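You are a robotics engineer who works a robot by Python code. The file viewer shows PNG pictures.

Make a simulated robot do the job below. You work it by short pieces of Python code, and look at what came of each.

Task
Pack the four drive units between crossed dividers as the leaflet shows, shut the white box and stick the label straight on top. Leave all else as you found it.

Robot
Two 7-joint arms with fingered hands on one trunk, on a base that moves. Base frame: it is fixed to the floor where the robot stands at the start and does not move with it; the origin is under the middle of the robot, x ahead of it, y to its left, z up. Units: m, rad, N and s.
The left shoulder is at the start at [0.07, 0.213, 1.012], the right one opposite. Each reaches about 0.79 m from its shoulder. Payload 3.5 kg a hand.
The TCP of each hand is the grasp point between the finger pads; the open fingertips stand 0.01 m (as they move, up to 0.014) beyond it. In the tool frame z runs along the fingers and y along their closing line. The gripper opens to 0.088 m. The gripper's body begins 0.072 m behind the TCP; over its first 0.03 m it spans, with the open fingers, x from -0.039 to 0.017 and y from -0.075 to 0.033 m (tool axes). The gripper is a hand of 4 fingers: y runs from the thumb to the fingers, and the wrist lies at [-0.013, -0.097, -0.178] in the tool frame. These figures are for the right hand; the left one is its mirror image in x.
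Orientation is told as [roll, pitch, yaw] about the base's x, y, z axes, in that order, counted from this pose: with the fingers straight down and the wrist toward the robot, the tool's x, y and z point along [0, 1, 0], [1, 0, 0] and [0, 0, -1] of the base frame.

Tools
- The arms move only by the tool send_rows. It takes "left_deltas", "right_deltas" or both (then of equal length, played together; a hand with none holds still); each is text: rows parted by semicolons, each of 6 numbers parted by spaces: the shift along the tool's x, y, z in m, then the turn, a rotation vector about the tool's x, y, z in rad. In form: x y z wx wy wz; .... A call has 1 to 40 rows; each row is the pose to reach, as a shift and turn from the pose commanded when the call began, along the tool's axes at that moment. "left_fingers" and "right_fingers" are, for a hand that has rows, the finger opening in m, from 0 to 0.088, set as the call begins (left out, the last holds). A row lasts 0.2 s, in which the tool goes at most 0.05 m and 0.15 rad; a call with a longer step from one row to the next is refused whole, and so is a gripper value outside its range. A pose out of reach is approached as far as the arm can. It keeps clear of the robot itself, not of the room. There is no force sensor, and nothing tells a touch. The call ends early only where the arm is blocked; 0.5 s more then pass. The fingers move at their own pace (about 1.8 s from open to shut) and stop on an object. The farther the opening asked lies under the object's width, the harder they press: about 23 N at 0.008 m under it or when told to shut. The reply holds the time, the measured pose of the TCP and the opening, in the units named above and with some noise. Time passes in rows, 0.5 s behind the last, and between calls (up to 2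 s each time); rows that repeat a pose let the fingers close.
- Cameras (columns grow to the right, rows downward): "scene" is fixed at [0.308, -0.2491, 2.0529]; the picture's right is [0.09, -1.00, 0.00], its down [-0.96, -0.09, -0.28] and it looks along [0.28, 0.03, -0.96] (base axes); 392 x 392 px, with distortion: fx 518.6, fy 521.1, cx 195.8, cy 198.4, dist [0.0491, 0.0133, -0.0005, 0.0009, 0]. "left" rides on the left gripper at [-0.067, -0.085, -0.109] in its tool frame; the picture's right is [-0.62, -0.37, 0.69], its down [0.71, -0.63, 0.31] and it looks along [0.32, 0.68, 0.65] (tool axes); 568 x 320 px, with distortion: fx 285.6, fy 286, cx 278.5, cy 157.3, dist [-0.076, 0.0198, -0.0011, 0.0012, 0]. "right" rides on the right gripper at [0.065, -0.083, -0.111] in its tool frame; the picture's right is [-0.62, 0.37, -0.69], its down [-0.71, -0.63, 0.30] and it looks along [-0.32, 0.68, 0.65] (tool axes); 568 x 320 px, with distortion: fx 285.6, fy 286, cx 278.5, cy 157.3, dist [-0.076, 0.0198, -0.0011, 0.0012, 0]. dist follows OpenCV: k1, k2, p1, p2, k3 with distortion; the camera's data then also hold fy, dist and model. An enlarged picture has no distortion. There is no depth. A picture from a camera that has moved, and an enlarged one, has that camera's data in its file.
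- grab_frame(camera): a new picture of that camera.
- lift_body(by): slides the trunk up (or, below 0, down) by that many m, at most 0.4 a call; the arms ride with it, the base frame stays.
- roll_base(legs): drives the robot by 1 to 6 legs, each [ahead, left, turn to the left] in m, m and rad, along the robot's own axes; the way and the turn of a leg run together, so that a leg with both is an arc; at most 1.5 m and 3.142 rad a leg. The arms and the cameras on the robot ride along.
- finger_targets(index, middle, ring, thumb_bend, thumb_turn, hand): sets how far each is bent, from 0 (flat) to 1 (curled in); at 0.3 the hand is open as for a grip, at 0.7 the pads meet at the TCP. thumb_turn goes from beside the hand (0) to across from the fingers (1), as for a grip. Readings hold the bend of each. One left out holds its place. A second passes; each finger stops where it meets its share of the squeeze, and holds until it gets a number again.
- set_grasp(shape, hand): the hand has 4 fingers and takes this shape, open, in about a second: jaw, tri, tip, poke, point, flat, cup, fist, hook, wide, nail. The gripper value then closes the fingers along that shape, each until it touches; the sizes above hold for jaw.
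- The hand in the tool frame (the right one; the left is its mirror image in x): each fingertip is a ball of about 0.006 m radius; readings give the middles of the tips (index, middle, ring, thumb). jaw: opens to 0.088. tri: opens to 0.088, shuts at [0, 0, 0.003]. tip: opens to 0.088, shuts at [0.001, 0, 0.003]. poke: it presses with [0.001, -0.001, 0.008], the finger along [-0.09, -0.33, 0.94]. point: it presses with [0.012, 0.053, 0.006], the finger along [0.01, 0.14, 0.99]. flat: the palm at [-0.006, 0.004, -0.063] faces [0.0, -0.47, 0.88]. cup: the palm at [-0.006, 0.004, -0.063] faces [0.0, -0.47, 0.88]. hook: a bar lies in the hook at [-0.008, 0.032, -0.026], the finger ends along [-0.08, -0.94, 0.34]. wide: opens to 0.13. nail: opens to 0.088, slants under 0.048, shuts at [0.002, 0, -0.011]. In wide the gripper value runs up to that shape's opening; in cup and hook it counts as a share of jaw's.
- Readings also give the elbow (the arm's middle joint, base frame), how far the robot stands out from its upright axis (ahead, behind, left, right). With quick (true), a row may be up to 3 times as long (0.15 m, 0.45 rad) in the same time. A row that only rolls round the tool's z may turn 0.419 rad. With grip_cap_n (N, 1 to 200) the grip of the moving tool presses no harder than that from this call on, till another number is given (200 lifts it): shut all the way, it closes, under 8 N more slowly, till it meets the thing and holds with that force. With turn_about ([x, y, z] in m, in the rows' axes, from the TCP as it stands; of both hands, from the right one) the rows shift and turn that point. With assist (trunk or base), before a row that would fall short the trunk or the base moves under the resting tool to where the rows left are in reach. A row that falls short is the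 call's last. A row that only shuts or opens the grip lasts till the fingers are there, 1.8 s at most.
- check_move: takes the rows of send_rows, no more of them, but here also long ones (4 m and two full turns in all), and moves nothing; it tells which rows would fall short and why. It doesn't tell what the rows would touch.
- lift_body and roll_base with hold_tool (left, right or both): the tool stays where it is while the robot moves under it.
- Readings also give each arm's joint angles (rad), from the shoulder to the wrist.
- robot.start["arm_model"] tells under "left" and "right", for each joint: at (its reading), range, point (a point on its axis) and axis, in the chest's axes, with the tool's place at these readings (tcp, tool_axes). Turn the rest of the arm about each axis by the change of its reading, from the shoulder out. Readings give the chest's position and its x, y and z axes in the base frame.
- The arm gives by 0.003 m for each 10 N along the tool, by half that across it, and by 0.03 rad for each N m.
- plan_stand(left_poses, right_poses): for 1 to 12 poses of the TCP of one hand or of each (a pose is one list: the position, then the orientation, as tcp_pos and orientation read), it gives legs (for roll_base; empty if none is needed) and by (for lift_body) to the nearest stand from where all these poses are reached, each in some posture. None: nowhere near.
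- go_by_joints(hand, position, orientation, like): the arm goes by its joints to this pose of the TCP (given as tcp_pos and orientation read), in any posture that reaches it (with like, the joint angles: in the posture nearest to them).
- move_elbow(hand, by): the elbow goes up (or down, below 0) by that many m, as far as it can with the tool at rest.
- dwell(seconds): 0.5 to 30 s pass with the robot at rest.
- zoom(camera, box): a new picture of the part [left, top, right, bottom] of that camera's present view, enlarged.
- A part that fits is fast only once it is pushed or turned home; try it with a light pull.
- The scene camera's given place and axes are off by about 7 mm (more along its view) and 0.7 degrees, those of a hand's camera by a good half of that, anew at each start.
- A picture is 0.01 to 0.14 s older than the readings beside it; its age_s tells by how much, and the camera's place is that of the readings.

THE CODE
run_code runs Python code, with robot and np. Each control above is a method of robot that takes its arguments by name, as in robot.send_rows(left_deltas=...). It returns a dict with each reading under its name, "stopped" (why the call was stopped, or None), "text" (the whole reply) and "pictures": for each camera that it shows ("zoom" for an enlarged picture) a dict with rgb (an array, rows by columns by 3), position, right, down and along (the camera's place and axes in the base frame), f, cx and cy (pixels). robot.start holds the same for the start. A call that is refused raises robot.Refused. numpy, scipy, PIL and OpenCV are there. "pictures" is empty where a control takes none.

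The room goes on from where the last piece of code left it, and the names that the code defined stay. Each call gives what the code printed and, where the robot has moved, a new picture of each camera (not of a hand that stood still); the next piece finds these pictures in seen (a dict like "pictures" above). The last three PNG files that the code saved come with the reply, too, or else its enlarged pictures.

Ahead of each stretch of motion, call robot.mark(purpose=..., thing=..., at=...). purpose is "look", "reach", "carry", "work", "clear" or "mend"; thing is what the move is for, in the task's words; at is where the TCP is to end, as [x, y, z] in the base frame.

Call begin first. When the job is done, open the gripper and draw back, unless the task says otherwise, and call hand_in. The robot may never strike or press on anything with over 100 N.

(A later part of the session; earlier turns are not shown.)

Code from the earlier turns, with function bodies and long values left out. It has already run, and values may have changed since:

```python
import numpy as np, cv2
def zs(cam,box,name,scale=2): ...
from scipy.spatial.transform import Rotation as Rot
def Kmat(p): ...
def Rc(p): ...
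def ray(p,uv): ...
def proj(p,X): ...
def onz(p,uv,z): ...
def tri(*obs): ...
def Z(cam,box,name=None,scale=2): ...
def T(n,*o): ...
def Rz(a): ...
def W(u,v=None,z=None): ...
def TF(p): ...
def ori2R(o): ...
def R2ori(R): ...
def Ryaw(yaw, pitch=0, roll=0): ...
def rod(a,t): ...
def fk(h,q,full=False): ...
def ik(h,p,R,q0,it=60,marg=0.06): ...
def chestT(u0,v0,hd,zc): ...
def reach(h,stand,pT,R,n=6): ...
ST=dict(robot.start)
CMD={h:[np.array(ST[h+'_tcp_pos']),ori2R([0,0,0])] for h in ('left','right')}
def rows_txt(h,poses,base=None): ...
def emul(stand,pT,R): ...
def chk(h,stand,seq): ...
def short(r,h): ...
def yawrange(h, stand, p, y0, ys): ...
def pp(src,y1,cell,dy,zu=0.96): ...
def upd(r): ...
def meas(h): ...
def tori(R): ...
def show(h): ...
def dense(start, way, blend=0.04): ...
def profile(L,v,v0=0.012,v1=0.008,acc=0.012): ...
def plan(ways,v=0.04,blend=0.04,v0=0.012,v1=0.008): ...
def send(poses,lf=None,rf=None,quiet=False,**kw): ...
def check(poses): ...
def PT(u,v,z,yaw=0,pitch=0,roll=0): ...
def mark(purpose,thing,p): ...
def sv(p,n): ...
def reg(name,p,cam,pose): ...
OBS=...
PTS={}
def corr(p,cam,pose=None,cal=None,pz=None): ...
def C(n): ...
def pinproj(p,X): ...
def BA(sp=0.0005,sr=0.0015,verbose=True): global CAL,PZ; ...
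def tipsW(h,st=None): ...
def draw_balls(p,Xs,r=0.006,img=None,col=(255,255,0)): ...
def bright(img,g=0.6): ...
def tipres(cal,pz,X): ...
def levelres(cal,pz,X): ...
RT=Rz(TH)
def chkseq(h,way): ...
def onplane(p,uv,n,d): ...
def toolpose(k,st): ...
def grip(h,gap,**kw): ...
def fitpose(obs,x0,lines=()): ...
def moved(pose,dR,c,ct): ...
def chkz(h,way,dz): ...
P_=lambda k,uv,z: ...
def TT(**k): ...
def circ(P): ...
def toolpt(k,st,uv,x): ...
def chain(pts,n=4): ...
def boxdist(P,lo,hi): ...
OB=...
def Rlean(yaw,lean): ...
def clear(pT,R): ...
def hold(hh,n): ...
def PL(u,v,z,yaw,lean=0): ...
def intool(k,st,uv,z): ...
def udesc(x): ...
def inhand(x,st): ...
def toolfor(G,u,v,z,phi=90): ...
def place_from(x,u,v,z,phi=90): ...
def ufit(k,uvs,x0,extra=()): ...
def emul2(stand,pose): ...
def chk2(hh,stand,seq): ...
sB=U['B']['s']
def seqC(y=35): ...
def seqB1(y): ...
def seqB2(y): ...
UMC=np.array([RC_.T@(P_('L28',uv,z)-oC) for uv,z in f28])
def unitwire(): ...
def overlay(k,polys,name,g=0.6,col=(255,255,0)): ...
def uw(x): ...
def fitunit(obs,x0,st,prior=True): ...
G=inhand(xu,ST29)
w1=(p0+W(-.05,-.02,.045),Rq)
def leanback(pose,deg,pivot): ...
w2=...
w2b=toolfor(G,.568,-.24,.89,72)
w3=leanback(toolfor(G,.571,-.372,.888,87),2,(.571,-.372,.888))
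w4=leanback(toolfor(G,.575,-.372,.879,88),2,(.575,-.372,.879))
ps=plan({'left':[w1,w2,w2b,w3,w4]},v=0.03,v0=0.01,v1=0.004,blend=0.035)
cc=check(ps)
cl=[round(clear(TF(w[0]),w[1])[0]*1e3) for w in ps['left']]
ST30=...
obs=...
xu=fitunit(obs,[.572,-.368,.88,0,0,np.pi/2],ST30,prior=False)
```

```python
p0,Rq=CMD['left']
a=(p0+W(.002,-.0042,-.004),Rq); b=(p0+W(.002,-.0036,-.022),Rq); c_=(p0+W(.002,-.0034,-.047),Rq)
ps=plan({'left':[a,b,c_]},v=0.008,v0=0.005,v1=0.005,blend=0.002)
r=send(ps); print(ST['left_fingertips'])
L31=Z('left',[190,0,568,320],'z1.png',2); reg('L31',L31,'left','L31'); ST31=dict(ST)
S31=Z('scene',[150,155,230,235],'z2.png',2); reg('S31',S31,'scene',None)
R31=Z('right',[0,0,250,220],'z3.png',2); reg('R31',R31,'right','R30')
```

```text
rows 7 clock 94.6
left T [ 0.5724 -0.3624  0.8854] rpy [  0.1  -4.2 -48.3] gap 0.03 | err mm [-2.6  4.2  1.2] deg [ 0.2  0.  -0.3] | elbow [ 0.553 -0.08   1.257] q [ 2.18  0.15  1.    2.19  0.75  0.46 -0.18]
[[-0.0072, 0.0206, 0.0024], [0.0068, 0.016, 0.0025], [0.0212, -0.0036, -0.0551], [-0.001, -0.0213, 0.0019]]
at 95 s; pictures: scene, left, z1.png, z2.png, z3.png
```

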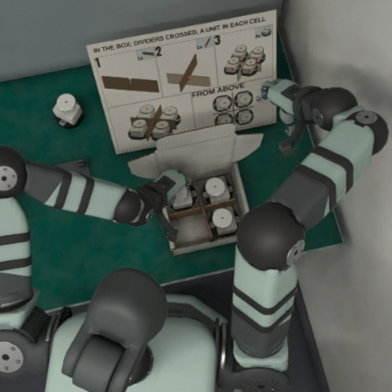

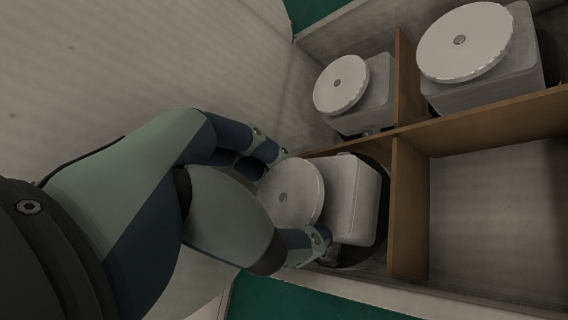

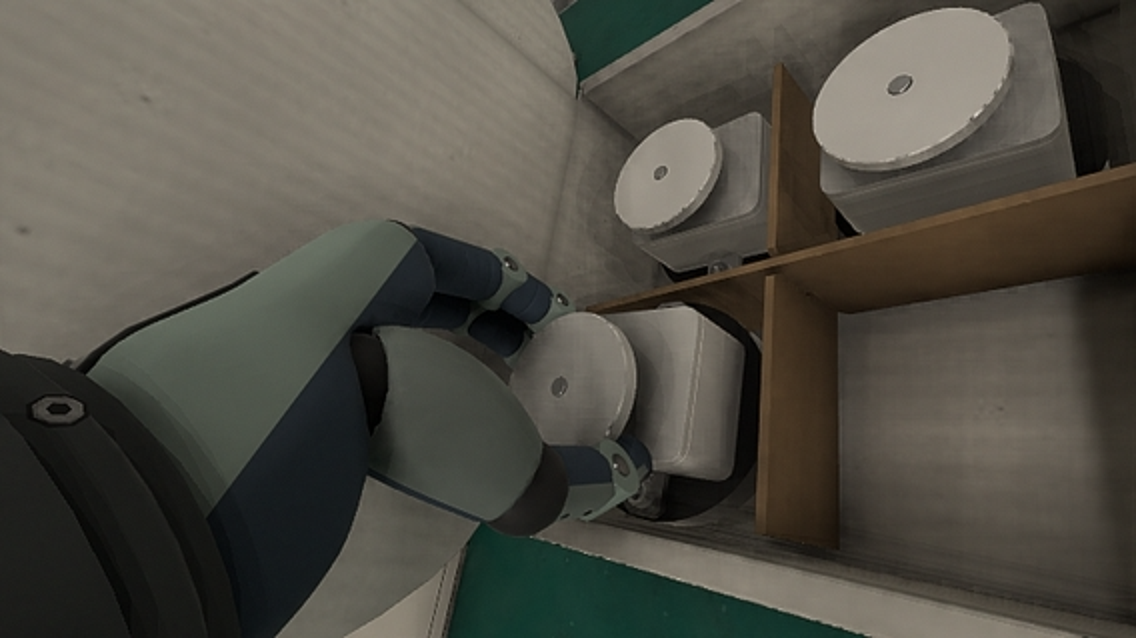

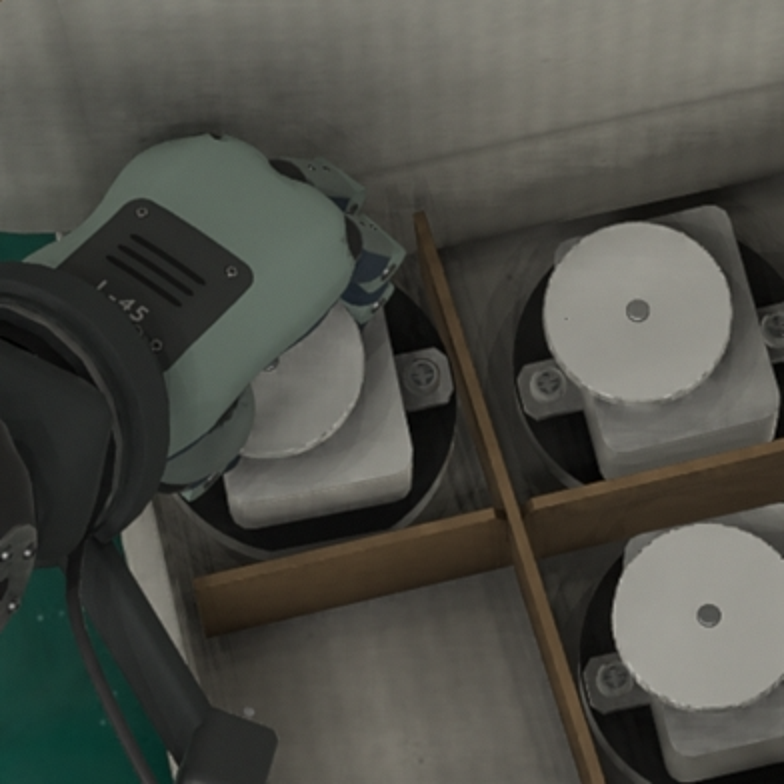

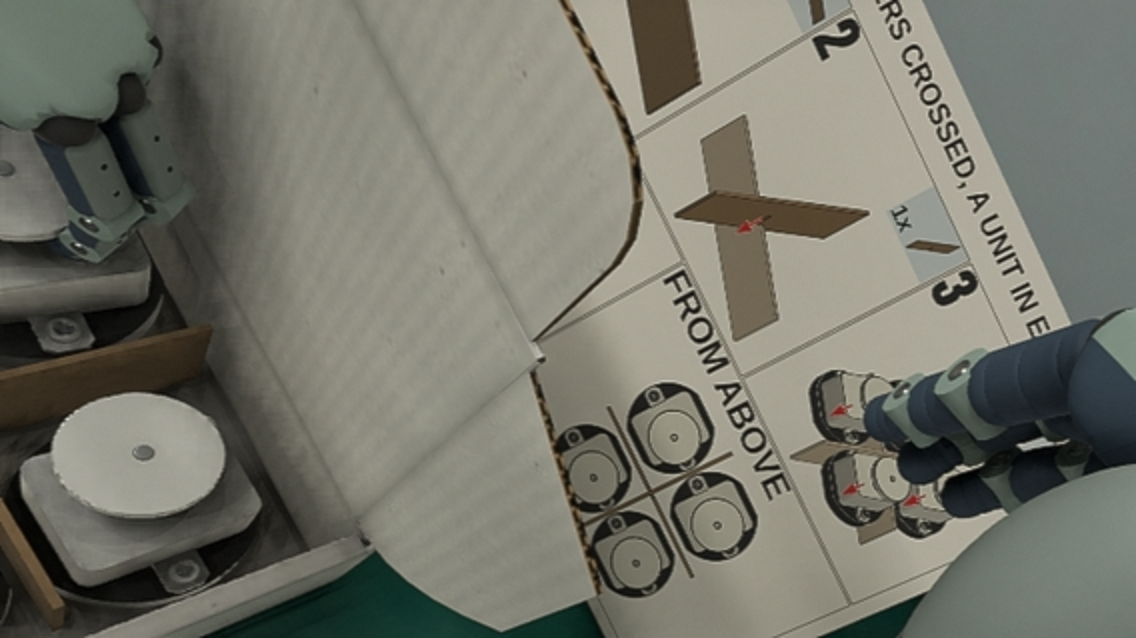

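```python
p0,Rq=CMD['left']; R2_=Rz(np.radians(2))@Rq
a=(p0+W(0,-.001,-.021),Rq); b=(p0+W(0,-.0105,-.025),R2_); c_=(p0+W(0,-.0095,-.031),R2_)
ps=plan({'left':[a,b,c_]},v=0.006,v0=0.006,v1=0.003,blend=0.002)
r=send(ps); print(ST['left_fingertips'])
L32=Z('left',[190,0,568,320],'z1.png',2); reg('L32',L32,'left','L32'); ST32=dict(ST)
S32=Z('scene',[140,140,275,275],'z2.png',3); reg('S32',S32,'scene',None)
R32=Z('right',[0,0,250,220],'z3.png',2); reg('R32',R32,'right','R30')
```

```text
rows 7 clock 96.5
left T [ 0.572  -0.3742  0.8551] rpy [ -0.2  -4.3 -46.2] gap 0.0304 | err mm [-3.   1.9  1.9] deg [-0.1  0.2 -0.2] | elbow [ 0.558 -0.11   1.239] q [ 2.1   0.07  0.97  2.12  0.75  0.52 -0.13]
[[-0.0072, 0.0206, 0.0024], [0.0068, 0.016, 0.0025], [0.0212, -0.0036, -0.0551], [-0.0001, -0.0199, 0.0022]]
at 96 s; pictures: scene, left, z1.png, z2.png, z3.png
```

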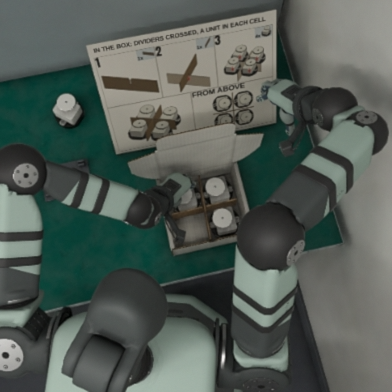

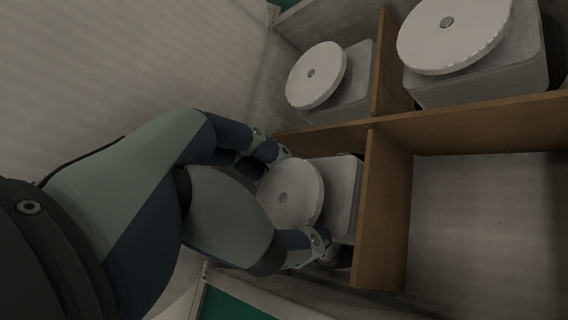

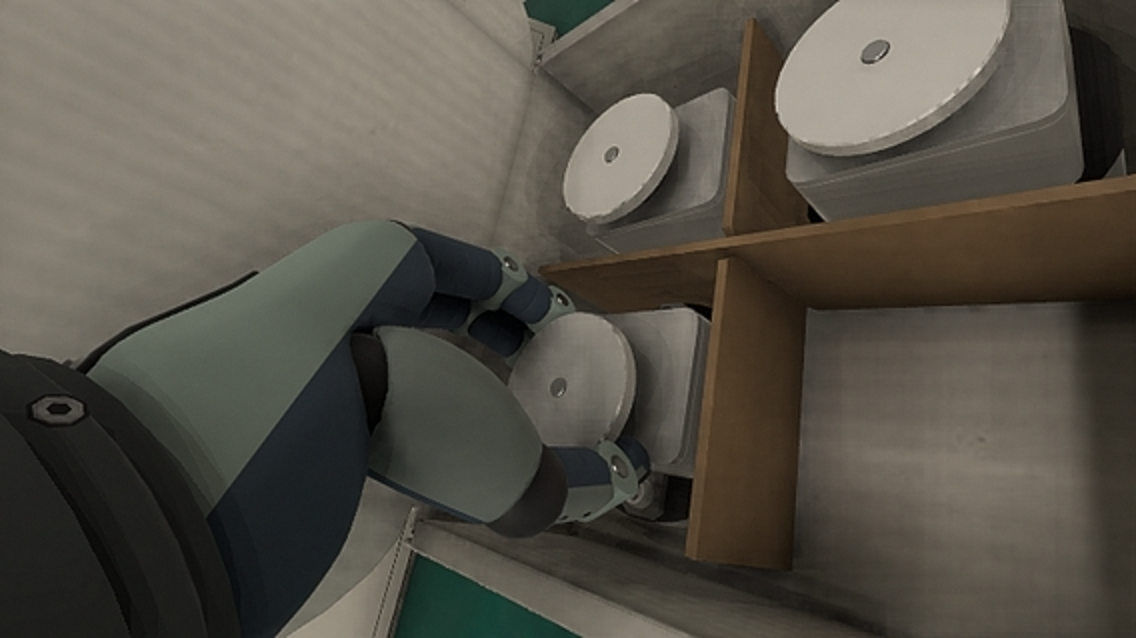

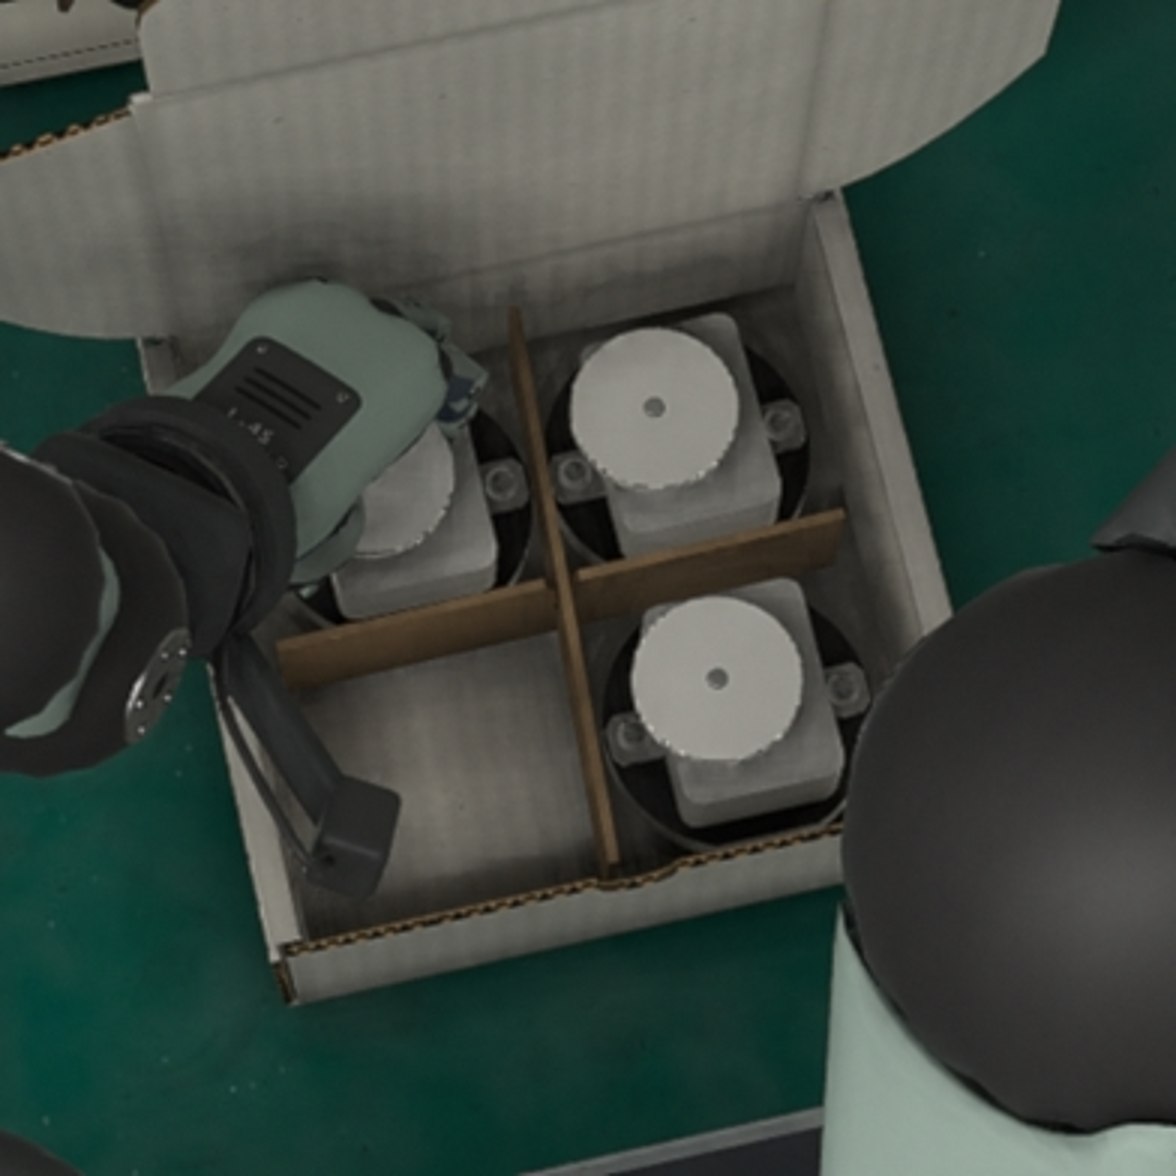

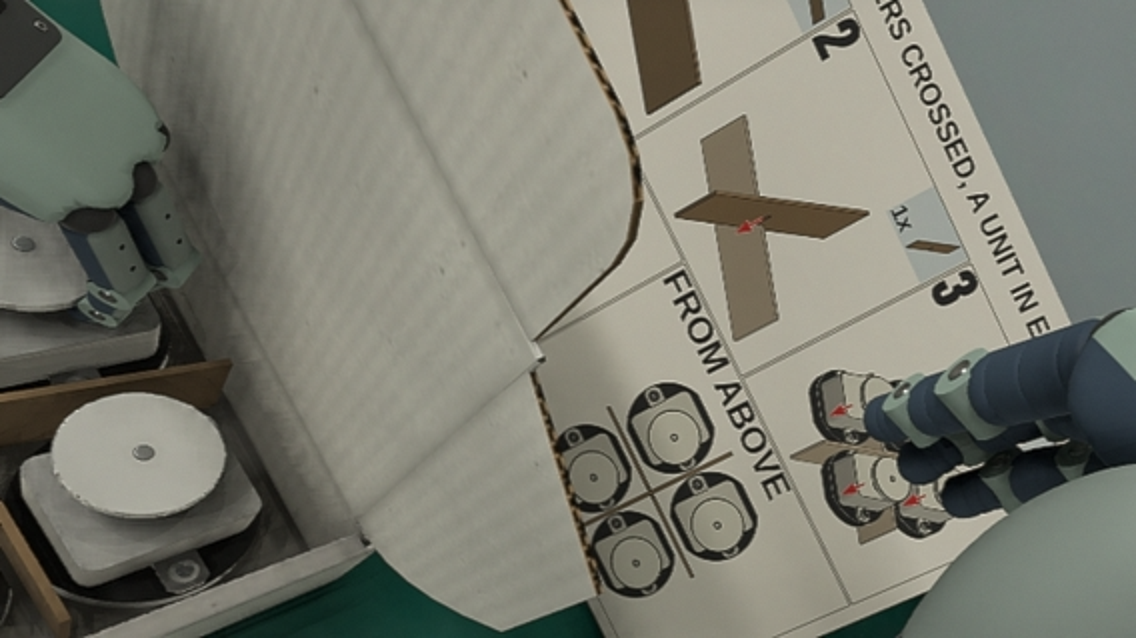

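```python
for n,uv in dict(L=(278,643),R=(845,512),far=(515,307),near=(612,862)).items(): print(n,P_('S32',uv,.852))
print(TT(L32=(558,387),R32=(22,243)))
p0,Rq=CMD['left']
mark('clear','drive unit',p0+[0,0,.07])
r=send({'left':[(p0+W(0,0,dz),Rq) for dz in(-.0015,.001,.005)]},lf=0.041,quiet=True)
r=send({'left':[(p0+W(du,0,dz),Rq) for du,dz in((0,.008),(-.001,.013),(-.002,.022),(-.005,.04),(-.009,.06))]},lf=0.051)
g=PL(sB[0],sB[1],.8492,-95,0)
ps=plan({'left':[PL(.562,-.25,.93,-68),PL(.60,-.19,.93,-75),PL(sB[0]-.01,sB[1],.905,-95)]},v=0.04,v0=0.02,v1=0.006,blend=0.03)
cl=[round(clear(TF(w[0]),w[1])[0]*1e3) for w in ps['left']]
cc=check(ps);print(cc,cl)
```

```text
L [ 0.536  -0.3403  0.852 ]
R [ 0.5373 -0.4997  0.852 ]
far [ 0.6155 -0.4249  0.852 ]
near [ 0.4565 -0.4148  0.852 ]
(array([ 0.5731, -0.3745,  0.8655]), [0.0006, 0.0006])
rows 5 clock 99.0
left T [ 0.5628 -0.3733  0.9131] rpy [ -0.2  -4.3 -46.2] gap 0.0497 | err mm [-3.1  2.8 -0.1] deg [-0.1  0.2 -0.2] | elbow [ 0.538 -0.09   1.273] q [ 2.25  0.12  1.08  2.18  0.83  0.37 -0.05]
['ok'] [9, 9, 11, 10, 10, 28, 48, 76, 109, 144, 178, 205, 224, 235, 240]
at 99 s; pictures: scene, left
```

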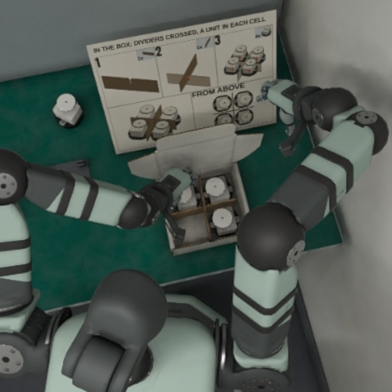

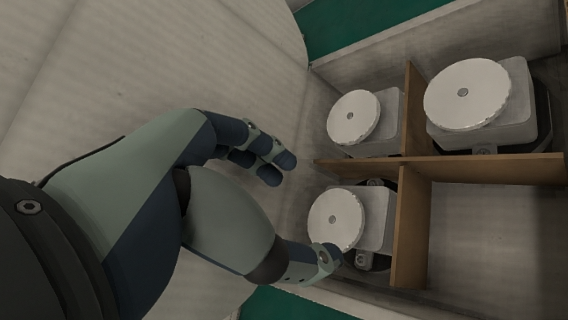

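```python
for yB in(-100,-97,-94):
    g=PL(sB[0],sB[1],.8492,yB,0)
    ps=plan({'left':[PL(.562,-.25,.93,-68),PL(.60,-.19,.93,-75),PL(sB[0]-.004,sB[1],.895,yB),g]},v=0.04,v0=0.015,v1=0.004,blend=0.022)
    cc=check(ps);print(yB,cc)
    if cc==['ok']:break
if cc==['ok']:
    mark('reach','drive unit',g[0]); r=send(ps,lf=0.062); print(ST['left_fingertips'])
    L33=Z('left',[190,0,568,320],'z1.png',2); reg('L33',L33,'left','L33'); ST33=dict(ST)
    S33=Z('scene',[140,140,275,275],'z2.png',2); reg('S33',S33,'scene',None)
```

```text
-100 ['row 15, 16 (row 15: the arm is stretched; short by 0.019 m and 0.0 rad; no clear posture reaches the last pose from here; it does with the base 0.1 m ahead and 0.0 to the left; it does with the tool turned by [0.419, -0.314, 0.0] rad about the base axes; with assist the robot looks for a place from which the rows are in reach)']
-97 ['row 16 (row 16: the arm is stretched; short by 0.008 m and 0.0 rad; the last pose is in reach with the trunk moved by -0.05 m; with assist the robot looks for a place from which the rows are in reach)']
-94 ['ok']
rows 16 clock 102.7
left T [ 0.8769 -0.1411  0.8498] rpy [ -0.3   0.1 -94.6] gap 0.059 | err mm [1.3 1.6 0.6] deg [ 0.1  0.3 -0.6] | elbow [ 0.603 -0.035  1.068] q [ 1.54  0.33  0.66  0.22  0.09 -1.39 -1.75]
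[[-0.0062, 0.0366, 0.0028], [0.0071, 0.0366, 0.0031], [0.0208, -0.0056, -0.0467], [0.0002, -0.0386, 0.0015]]
at 103 s; pictures: scene, left, z1.png, z2.png
```

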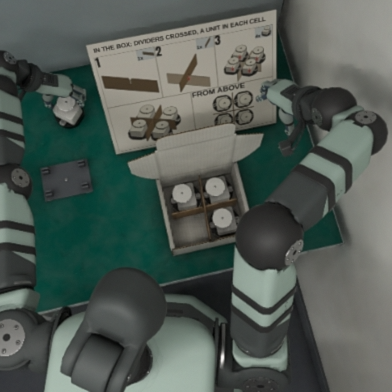

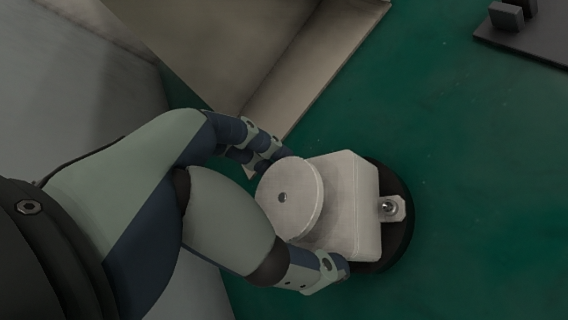

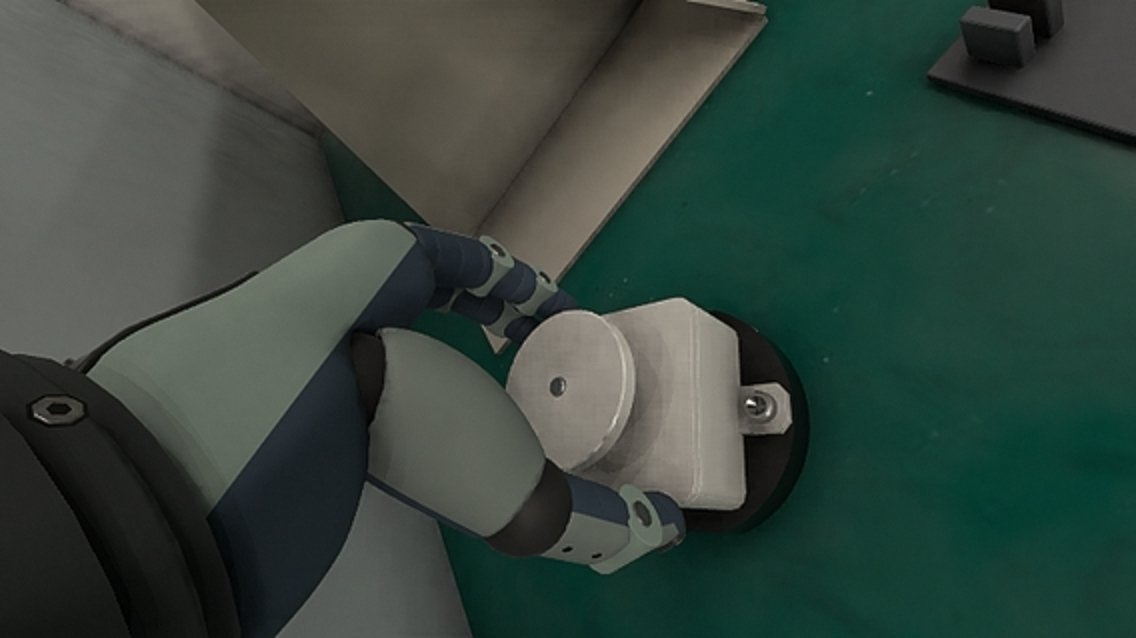

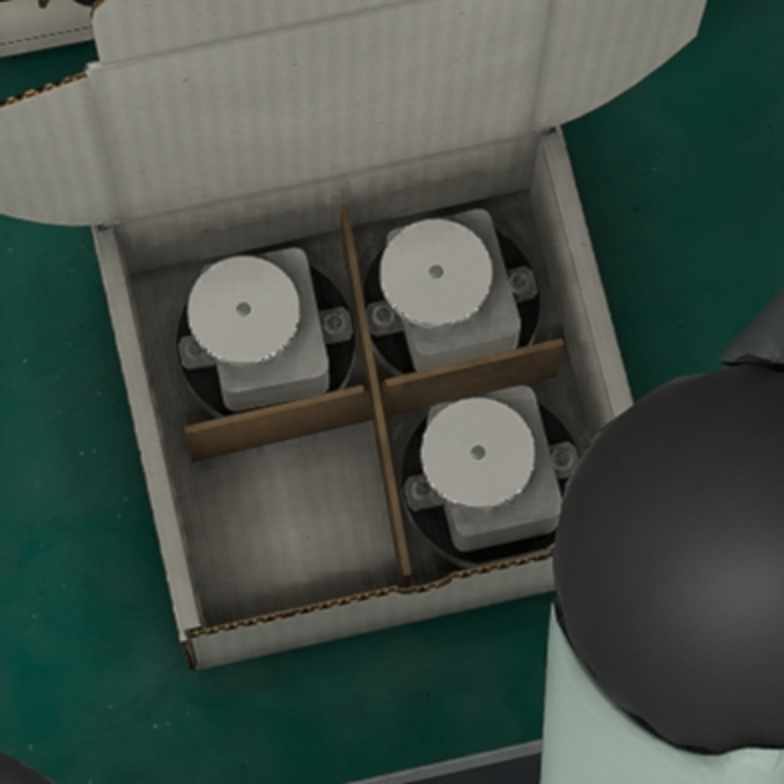

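```python
it=intool('L33',ST33,(558,386),.8596); print(it)
p0,Rq=CMD['left']
if np.abs(it[1][:2]).max()>.0015:
    g=(p0+Rq@np.array([it[1][0],it[1][1],0]),Rq); send({'left':[g]},quiet=True)
grip('left',0.022,grip_cap_n=14)
mark('carry','drive unit',W(.495,-.368,.852))
p0,Rq=CMD['left']
ps=plan({'left':[(p0+W(-.002,0,.012),Rq),(p0+W(-.02,0,.03),Rq)]},v=0.012,v0=0.004,v1=0.01,blend=.004)
print(check(ps))
r=send(ps); print(ST['left_fingertips'])
L34=Z('left',[190,0,568,320],'z1.png',2); reg('L34',L34,'left','L34'); ST34=dict(ST)
S34=Z('scene',[30,70,110,150],'z2.png',2); reg('S34',S34,'scene',None)
```

```text
(array([ 0.8749, -0.1423,  0.8596]), array([-0.0019,  0.0013, -0.0098]))
clock 104.3 None
left T [ 0.8731 -0.1437  0.8499] rpy [ -0.3   0.1 -94.5] gap 0.0451 | err mm [-0.5  0.1  0.7] deg [ 0.1  0.3 -0.5] | elbow [ 0.603 -0.022  1.091] q [ 1.62  0.38  0.66  0.4   0.12 -1.3  -1.78]
[[-0.0071, 0.0297, 0.0043], [0.007, 0.024, 0.004], [0.0208, -0.0056, -0.0467], [0.0, -0.0296, 0.0029]] [0.47, 0.54, 0.95, 0.48, 1.0]
['ok']
rows 5 clock 106.6
left T [ 0.8531 -0.144   0.8788] rpy [ -0.3   0.1 -94.5] gap 0.0234 | err mm [-0.5 -0.1 -0.4] deg [ 0.1  0.3 -0.5] | elbow [0.599 0.017 1.149] q [ 1.84  0.5   0.62  0.8   0.2  -1.13 -1.8 ]
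[[-0.0073, 0.0169, 0.0032], [0.0076, 0.0174, 0.0031], [0.0207, -0.006, -0.0455], [0.0, -0.018, 0.0021]]
at 107 s; pictures: scene, left, z1.png, z2.png
```

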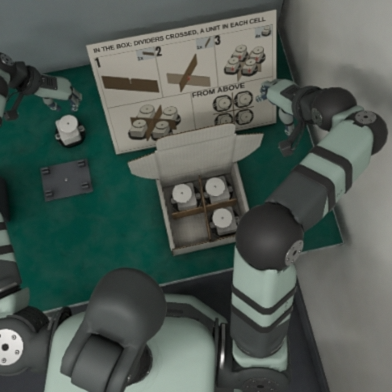

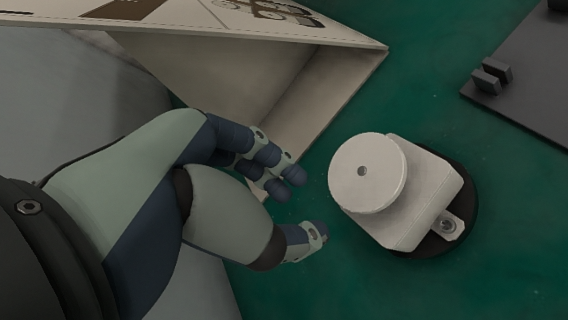

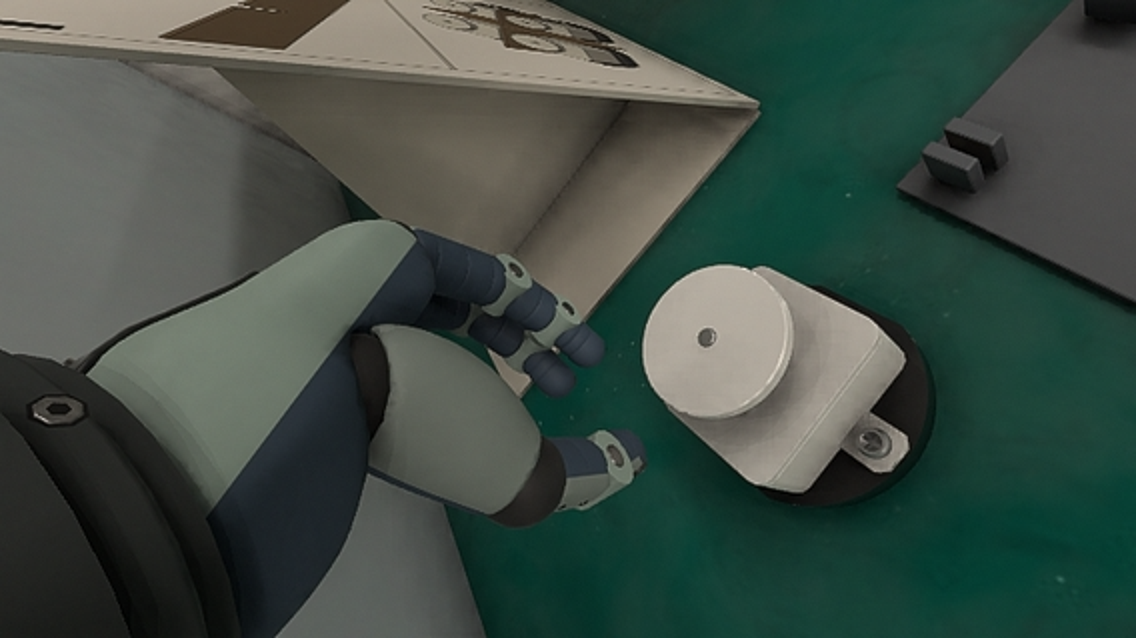

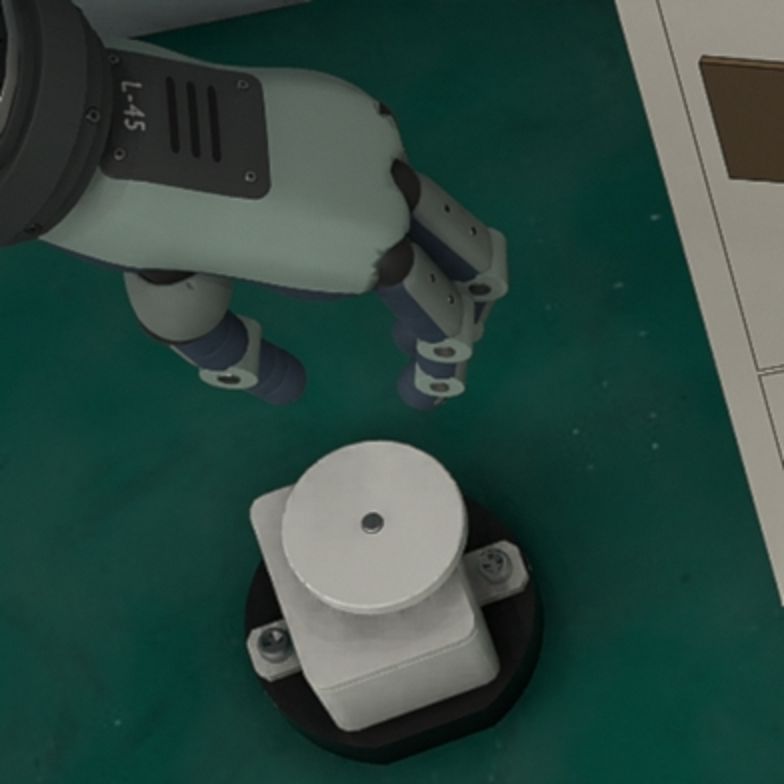

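```python
s1=P_('S34',(372,522),.8596); s2=P_('L34',(707,337),.8596); d=P_('S34',(492,564),.8157)-P_('S34',(274,643),.8157); phiB=np.degrees(np.arctan2(d[1],d[0])); print(s1,s2,phiB,np.linalg.norm(d))
sB2=(s1+s2)/2
lf=[TF(PTS['leafIn'])]; print('leaflet',lf, 'TL corner',TT(S_all=(259,135),R1_a=(1135,22)), TF(tri((C('L34'),(760,103)),(C('S_leaf'),(18,942)))[0]))
for y in(45,52,60):
    seq=[PL(.83,-.12,.92,-40),PL(sB2[0],sB2[1],.90,y),PL(sB2[0],sB2[1],.853,y),PL(sB2[0],sB2[1],.9,y),PL(.66,-.16,.94,-40),PL(.55,-.25,.94,-100),PL(.495,-.368,.94,y+90-phiB-360),PL(.495,-.368,.853,y+90-phiB-360)]
    print(y,y+90-phiB-360,chkseq('left',seq)[:120],clear((.495,-.368,.853),Rlean(y+90-phiB-360,0)))
for y in(-120,-130):
    seq=[PL(sB2[0],sB2[1],.89,y),PL(sB2[0],sB2[1],.853,y)]
    print(y,y+90-phiB,chkseq('left',seq)[:150],clear((.495,-.368,.853),Rlean(y+90-phiB,0)))
```

```text
[ 0.8169 -0.1385  0.8596] [ 0.8164 -0.1377  0.8596] -81.13053846055256 0.05959042007145467
leaflet [array([ 0.7371, -0.2447,  0.8093])] TL corner (array([ 0.9024, -0.234 ,  1.0371]), [0.0021, 0.0021]) [ 0.7345 -0.2351  0.8019]
45 -143.86946153944746 ok (np.float64(-0.0010096958399607656), 'lid')
52 -136.86946153944746 ok (np.float64(0.001958709223571921), 'left')
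60 -128.86946153944746 ok (np.float64(-0.0015327027231824605), 'left')
-120 51.13053846055256 ok (np.float64(-0.007574742954358497), 'left')
-130 41.13053846055256 ok (np.float64(-0.003262387563156492), 'left')
at 107 s; pictures: scene
```

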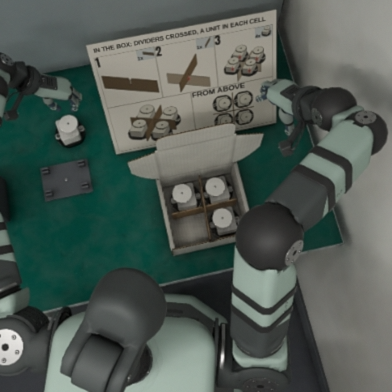

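```python
def PP(u,v,z,yaw,p):  # p: forward tilt of the fingers from straight down
    return (W(u,v,z),Ryaw(yaw)@Rot.from_rotvec([-np.radians(p),0,0]).as_matrix())
print(TF(PP(0,0,0,0,60)[1][:,2]),TF(PP(0,0,0,0,60)[1][:,1]))
for y in(-135,-140): print(y,chkseq('left',[PL(sB2[0],sB2[1],.885,y),PL(sB2[0],sB2[1],.853,y),PL(sB2[0],sB2[1],.88,y)])[:150])
sBp=[PL(.60,-.21,.94,-30),PL(.52,-.27,.94,10),PL(.495,-.368,.94,36),PL(.495,-.368,.853,36),PL(.495,-.368,.93,36)]
sWL=[PL(.55,-.3,1.06,40),PL(.622,-.295,1.06,40),PL(.622,-.295,1.0,40),PL(.571,-.352,1.0,50),PL(.571,-.352,1.06,50)]
sTF=[PL(.58,-.38,1.12,20),PP(.622,-.41,1.11,0,30),PP(.622,-.41,1.065,0,30),PP(.65,-.41,1.04,0,85),PP(.60,-.41,1.04,0,85),PP(.58,-.41,1.1,0,40),PP(.66,-.41,1.08,0,20),PP(.46,-.42,.9,0,20)]
sLB=[PP(.46,-.42,.95,0,20),PP(.5,-.1,.95,0,40),PP(.54,.1,.88,0,60),PP(.595,.1,.87,0,60),PP(.595,.1,.93,0,60),PP(.5,-.1,.95,0,60),PP(.48,-.42,.93,0,60),PP(.48,-.42,.88,0,60)]
sWR=[PL(.622,-.545,1.07,-40),PL(.622,-.545,1.0,-40),PL(.571,-.487,1.0,-50),PL(.571,-.487,1.07,-50),PL(.457,-.6,1.08,20)]
for stand in [(.04,-.28,-17.3,1.10),(.04,-.28,-17.3,1.2),(.0,-.28,-17.3,1.15),(.04,-.32,-17.3,1.15),(.04,-.25,-27,1.15)]:
    print(stand,'B',chk2('left',stand,sBp)[:40],'| WL',chk2('left',stand,sBp[:2]+sWL)[:40],'| TF',chk2('left',stand,sBp[:2]+sTF)[:40],'| LB',chk2('left',stand,sBp[:2]+sLB)[:40],'| WR',chk2('right',stand,sWR)[:40])
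```

```text
[ 0.866  0.    -0.5  ] [ 0.5   -0.     0.866]
-135 ok
-140 row 2 (row 2: the arm is stretched; short by 0.021 m and 0.0 rad; another posture of the arm reaches the last pose; with assist the robot looks for a 
(0.04, -0.28, -17.3, 1.1) B ok | WL r7  meet the robot's body 0.046/0.0 | TF r6  meet the robot's body 0.026/0.733 | LB r3  meet the robot's body 0.018/0.035 | WR ok
(0.04, -0.28, -17.3, 1.2) B ok | WL ok | TF r6  meet the robot's body 0.029/0.803 | LB r3  meet the robot's body 0.042/0.105 | WR ok
(0.0, -0.28, -17.3, 1.15) B ok | WL r7  meet the robot's body 0.01/0.0 | TF r6 (1 is at the shoulder) 0.019/0.524 | LB r4  meet the robot's body 0.211/0.262 | WR ok
(0.04, -0.32, -17.3, 1.15) B ok | WL ok | TF r6  meet the robot's body 0.026/0.698 | LB r3  meet the robot's body 0.021/0.052 | WR ok
(0.04, -0.25, -27, 1.15) B ok | WL ok | TF r6  meet the robot's body 0.026/0.75 | LB r3  meet the robot's body 0.018/0.052 | WR ok
at 107 s; pictures: scene
```

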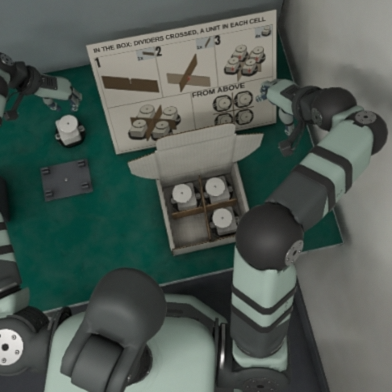

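```python
sTFr=[PL(.6,-.5,1.12,-10),PP(.622,-.42,1.11,0,30),PP(.622,-.42,1.065,0,30),PP(.65,-.42,1.04,0,60),PP(.65,-.42,1.04,0,85),PP(.60,-.42,1.04,0,85),PP(.58,-.42,1.1,0,40),PP(.66,-.42,1.08,0,20),PP(.46,-.42,.9,0,20),PP(.48,-.42,.875,0,0)]
for stand in [(.04,-.28,-17.3,1.10),(.04,-.28,-17.3,1.2),(.0,-.28,-17.3,1.15),(.04,-.30,-17.3,1.16),(.0,-.30,-17.3,1.16),(.02,-.26,-22,1.16)]:
    print(stand,'B+WL',chk2('left',stand,sBp+sWL)[:40],'| WR+TF',chk2('right',stand,sWR[:4]+sTFr)[:60])
```

```text
(0.04, -0.28, -17.3, 1.1) B+WL r10  meet the robot's body 0.045/0.0 | WR+TF ok
(0.04, -0.28, -17.3, 1.2) B+WL ok | WR+TF ok
(0.0, -0.28, -17.3, 1.15) B+WL r10  meet the robot's body 0.009/0.0 | WR+TF ok
(0.04, -0.3, -17.3, 1.16) B+WL ok | WR+TF ok
(0.0, -0.3, -17.3, 1.16) B+WL ok | WR+TF ok
(0.02, -0.26, -22, 1.16) B+WL ok | WR+TF ok
at 107 s; pictures: scene
```

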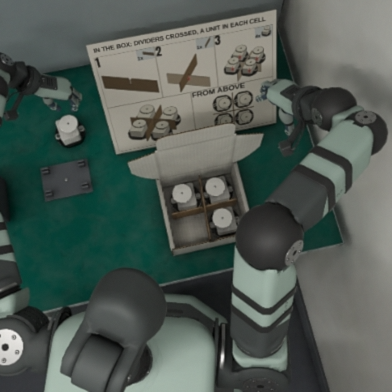

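```python
err=meas('left')[0]-CMD['left'][0]
g=PL(sB2[0],sB2[1],.8535,-135,0)
ps=plan({'left':[PL(sB2[0],sB2[1],.884,-135),g]},v=0.03,v0=0.012,v1=0.004,blend=0.008)
cc=check(ps);print(cc,len(ps['left']))
if cc==['ok']:
    mark('mend','drive unit',g[0]); r=send(ps,lf=0.062); print(ST['left_fingertips'])
    L35=Z('left',[190,0,568,320],'z1.png',2); reg('L35',L35,'left','L35'); ST35=dict(ST)
```

```text
['ok'] 11
rows 11 clock 109.7
left T [ 0.8149 -0.137   0.8552] rpy [   0.    -0.2 -135.5] gap 0.0599 | err mm [-1.8  1.   1.7] deg [-0.1  0.1 -0.5] | elbow [ 0.605 -0.031  1.097] q [ 1.65  0.34  0.48  0.44 -0.12 -1.65 -2.12]
[[-0.007, 0.0367, 0.003], [0.0075, 0.0372, 0.0027], [0.0207, -0.006, -0.0455], [0.0005, -0.0382, 0.0023]]
at 110 s; pictures: scene, left, z1.png
```

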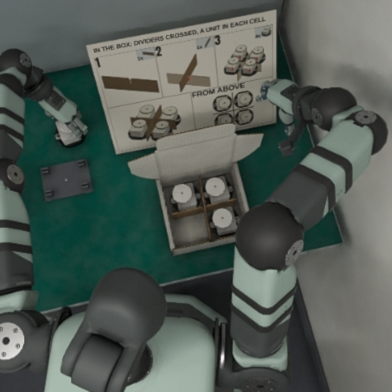

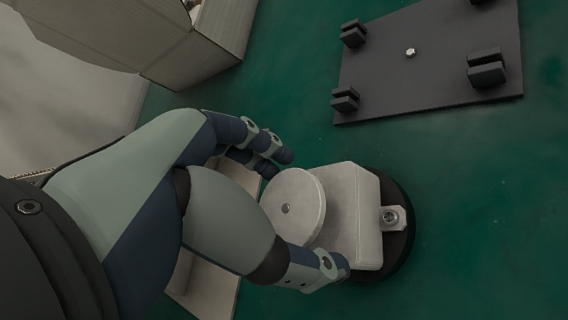

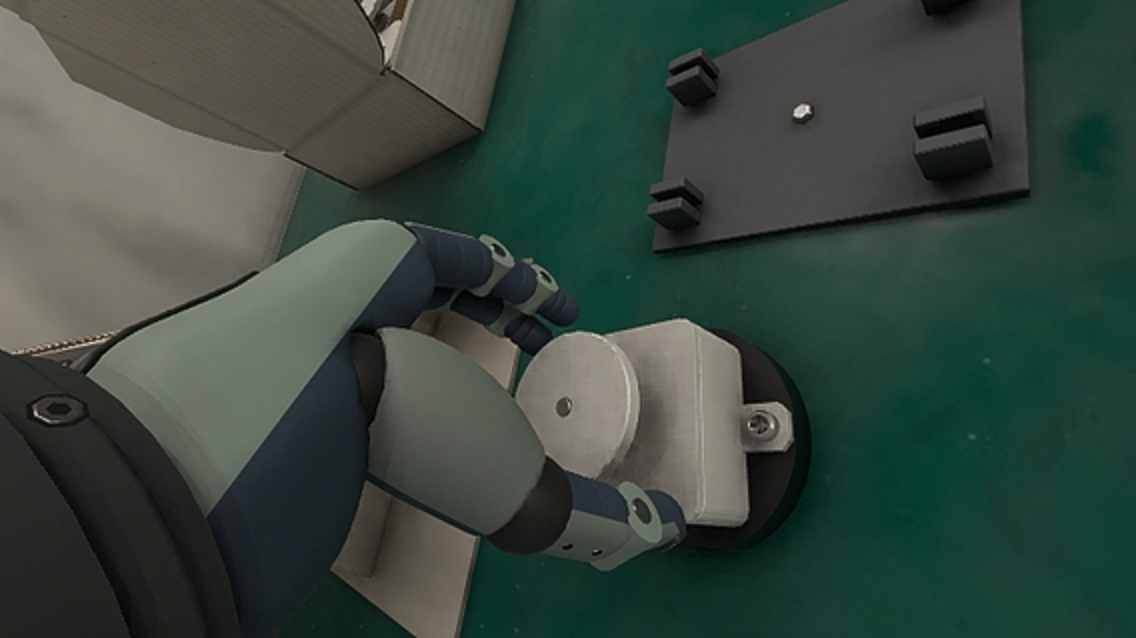

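```python
it=intool('L35',ST35,(565,407),.8596); print(it)
p0,Rq=CMD['left']
g=(p0+Rq@np.array([it[1][0]-.0005,it[1][1],0]),Rq); print(check({'left':[g]})); send({'left':[g]})
L36a=Z('left',[190,0,568,320],'z2.png',2); reg('L36a',L36a,'left','L36a'); ST36a=dict(ST)
```

```text
(array([ 0.815 , -0.137 ,  0.8596]), array([ 0.0001, -0.0001, -0.0044]))
['ok']
rows 1 clock 110.2
left T [ 0.8135 -0.1373  0.8558] rpy [  -0.2   -0.3 -135.3] gap 0.0599 | err mm [-2.9  0.4  2.3] deg [-0.1  0.4 -0.3] | elbow [ 0.605 -0.031  1.097] q [ 1.65  0.34  0.48  0.44 -0.12 -1.65 -2.12]
at 110 s; pictures: scene, z2.png
```

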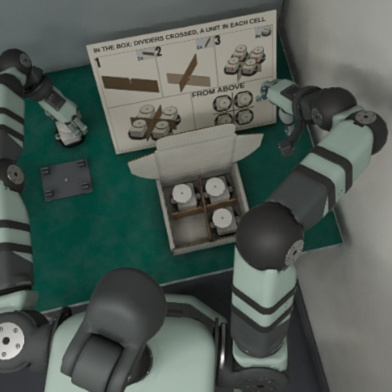

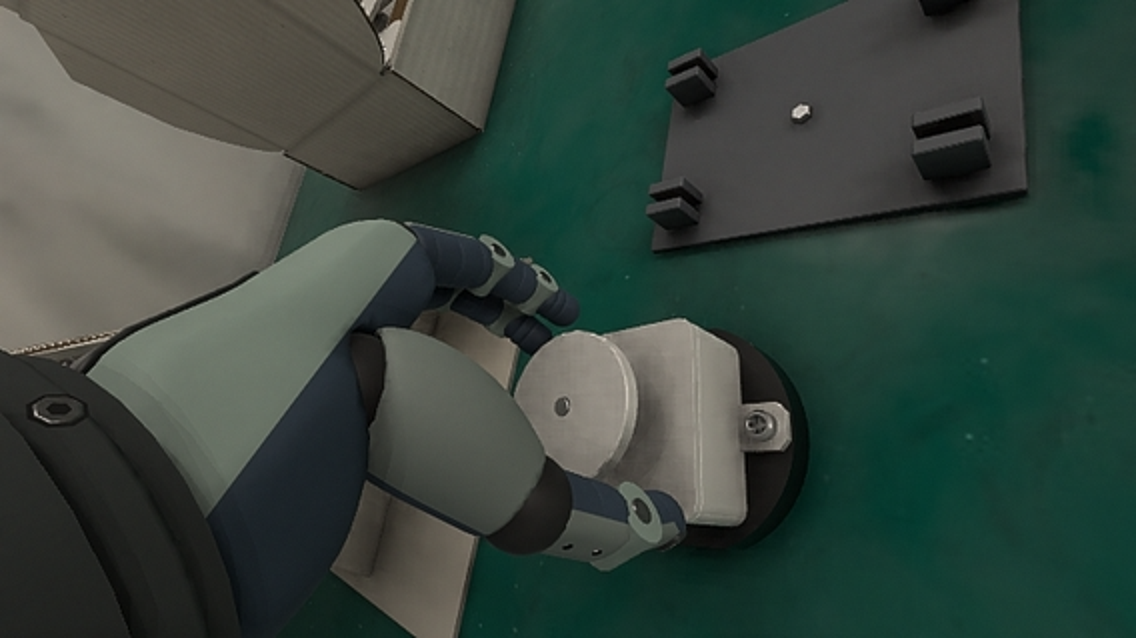

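```python
r=send({'left':hold('left',6)},lf=0.022,grip_cap_n=14); print(ST['left_fingertips'])
L36=Z('left',[190,0,568,320],'z1.png',2); reg('L36',L36,'left','L36'); ST36=dict(ST)
```

```text
rows 6 clock 112.3
left T [ 0.8157 -0.1367  0.8531] rpy [  -0.2   -0.5 -135.3] gap 0.0299 | err mm [-0.7  1.  -0.4] deg [-0.2  0.4 -0.3] | elbow [ 0.604 -0.029  1.094] q [ 1.64  0.34  0.48  0.44 -0.12 -1.66 -2.12]
[[-0.0067, 0.0194, 0.0023], [0.0066, 0.0189, 0.0018], [0.0213, -0.0065, -0.0534], [0.0004, -0.0199, 0.0021]]
at 112 s; pictures: scene, left, z1.png
```

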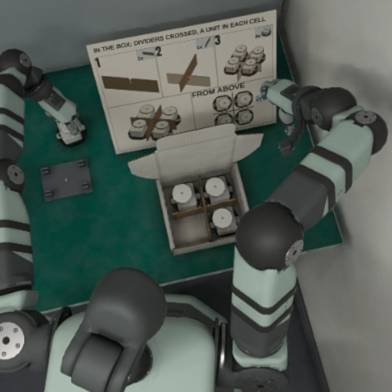

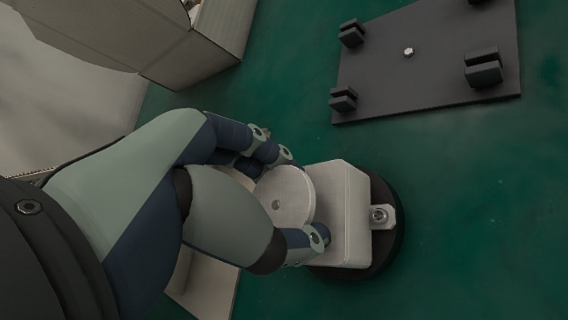

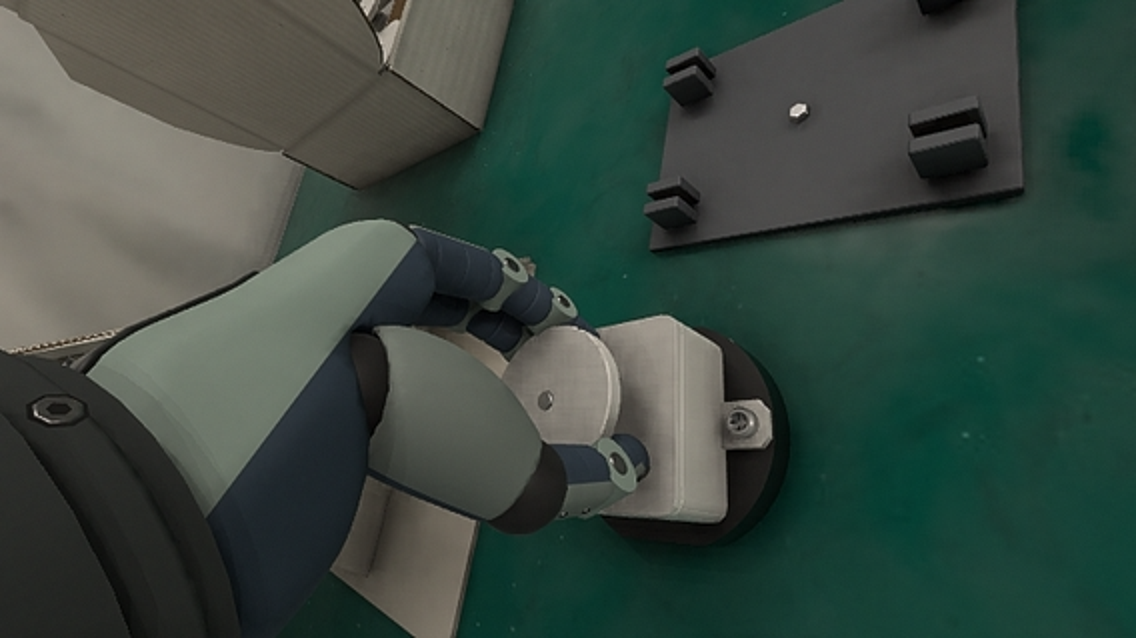

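```python
p0,Rq=CMD['left']
mark('carry','drive unit',W(.495,-.368,.852))
ps=plan({'left':[(p0+W(0,0,.028),Rq)]},v=0.01,v0=0.004,v1=0.008)
print(check(ps)); r=send(ps); print(ST['left_fingertips'])
L37=Z('left',[190,0,568,320],'z1.png',2); reg('L37',L37,'left','L37'); ST37=dict(ST)
S37=Z('scene',[30,80,110,160],'z2.png',2); reg('S37',S37,'scene',None)
```

```text
['ok']
rows 4 clock 113.6
left T [ 0.815  -0.136   0.8807] rpy [  -0.2   -0.5 -135.3] gap 0.0299 | err mm [-1.4  1.7 -0.8] deg [-0.2  0.4 -0.3] | elbow [ 0.605 -0.023  1.121] q [ 1.72  0.35  0.47  0.5  -0.13 -1.66 -2.09]
[[-0.0067, 0.0194, 0.0023], [0.0066, 0.0189, 0.0018], [0.0207, -0.0041, -0.0549], [0.0004, -0.0199, 0.0021]]
at 114 s; pictures: scene, left, z1.png, z2.png
```

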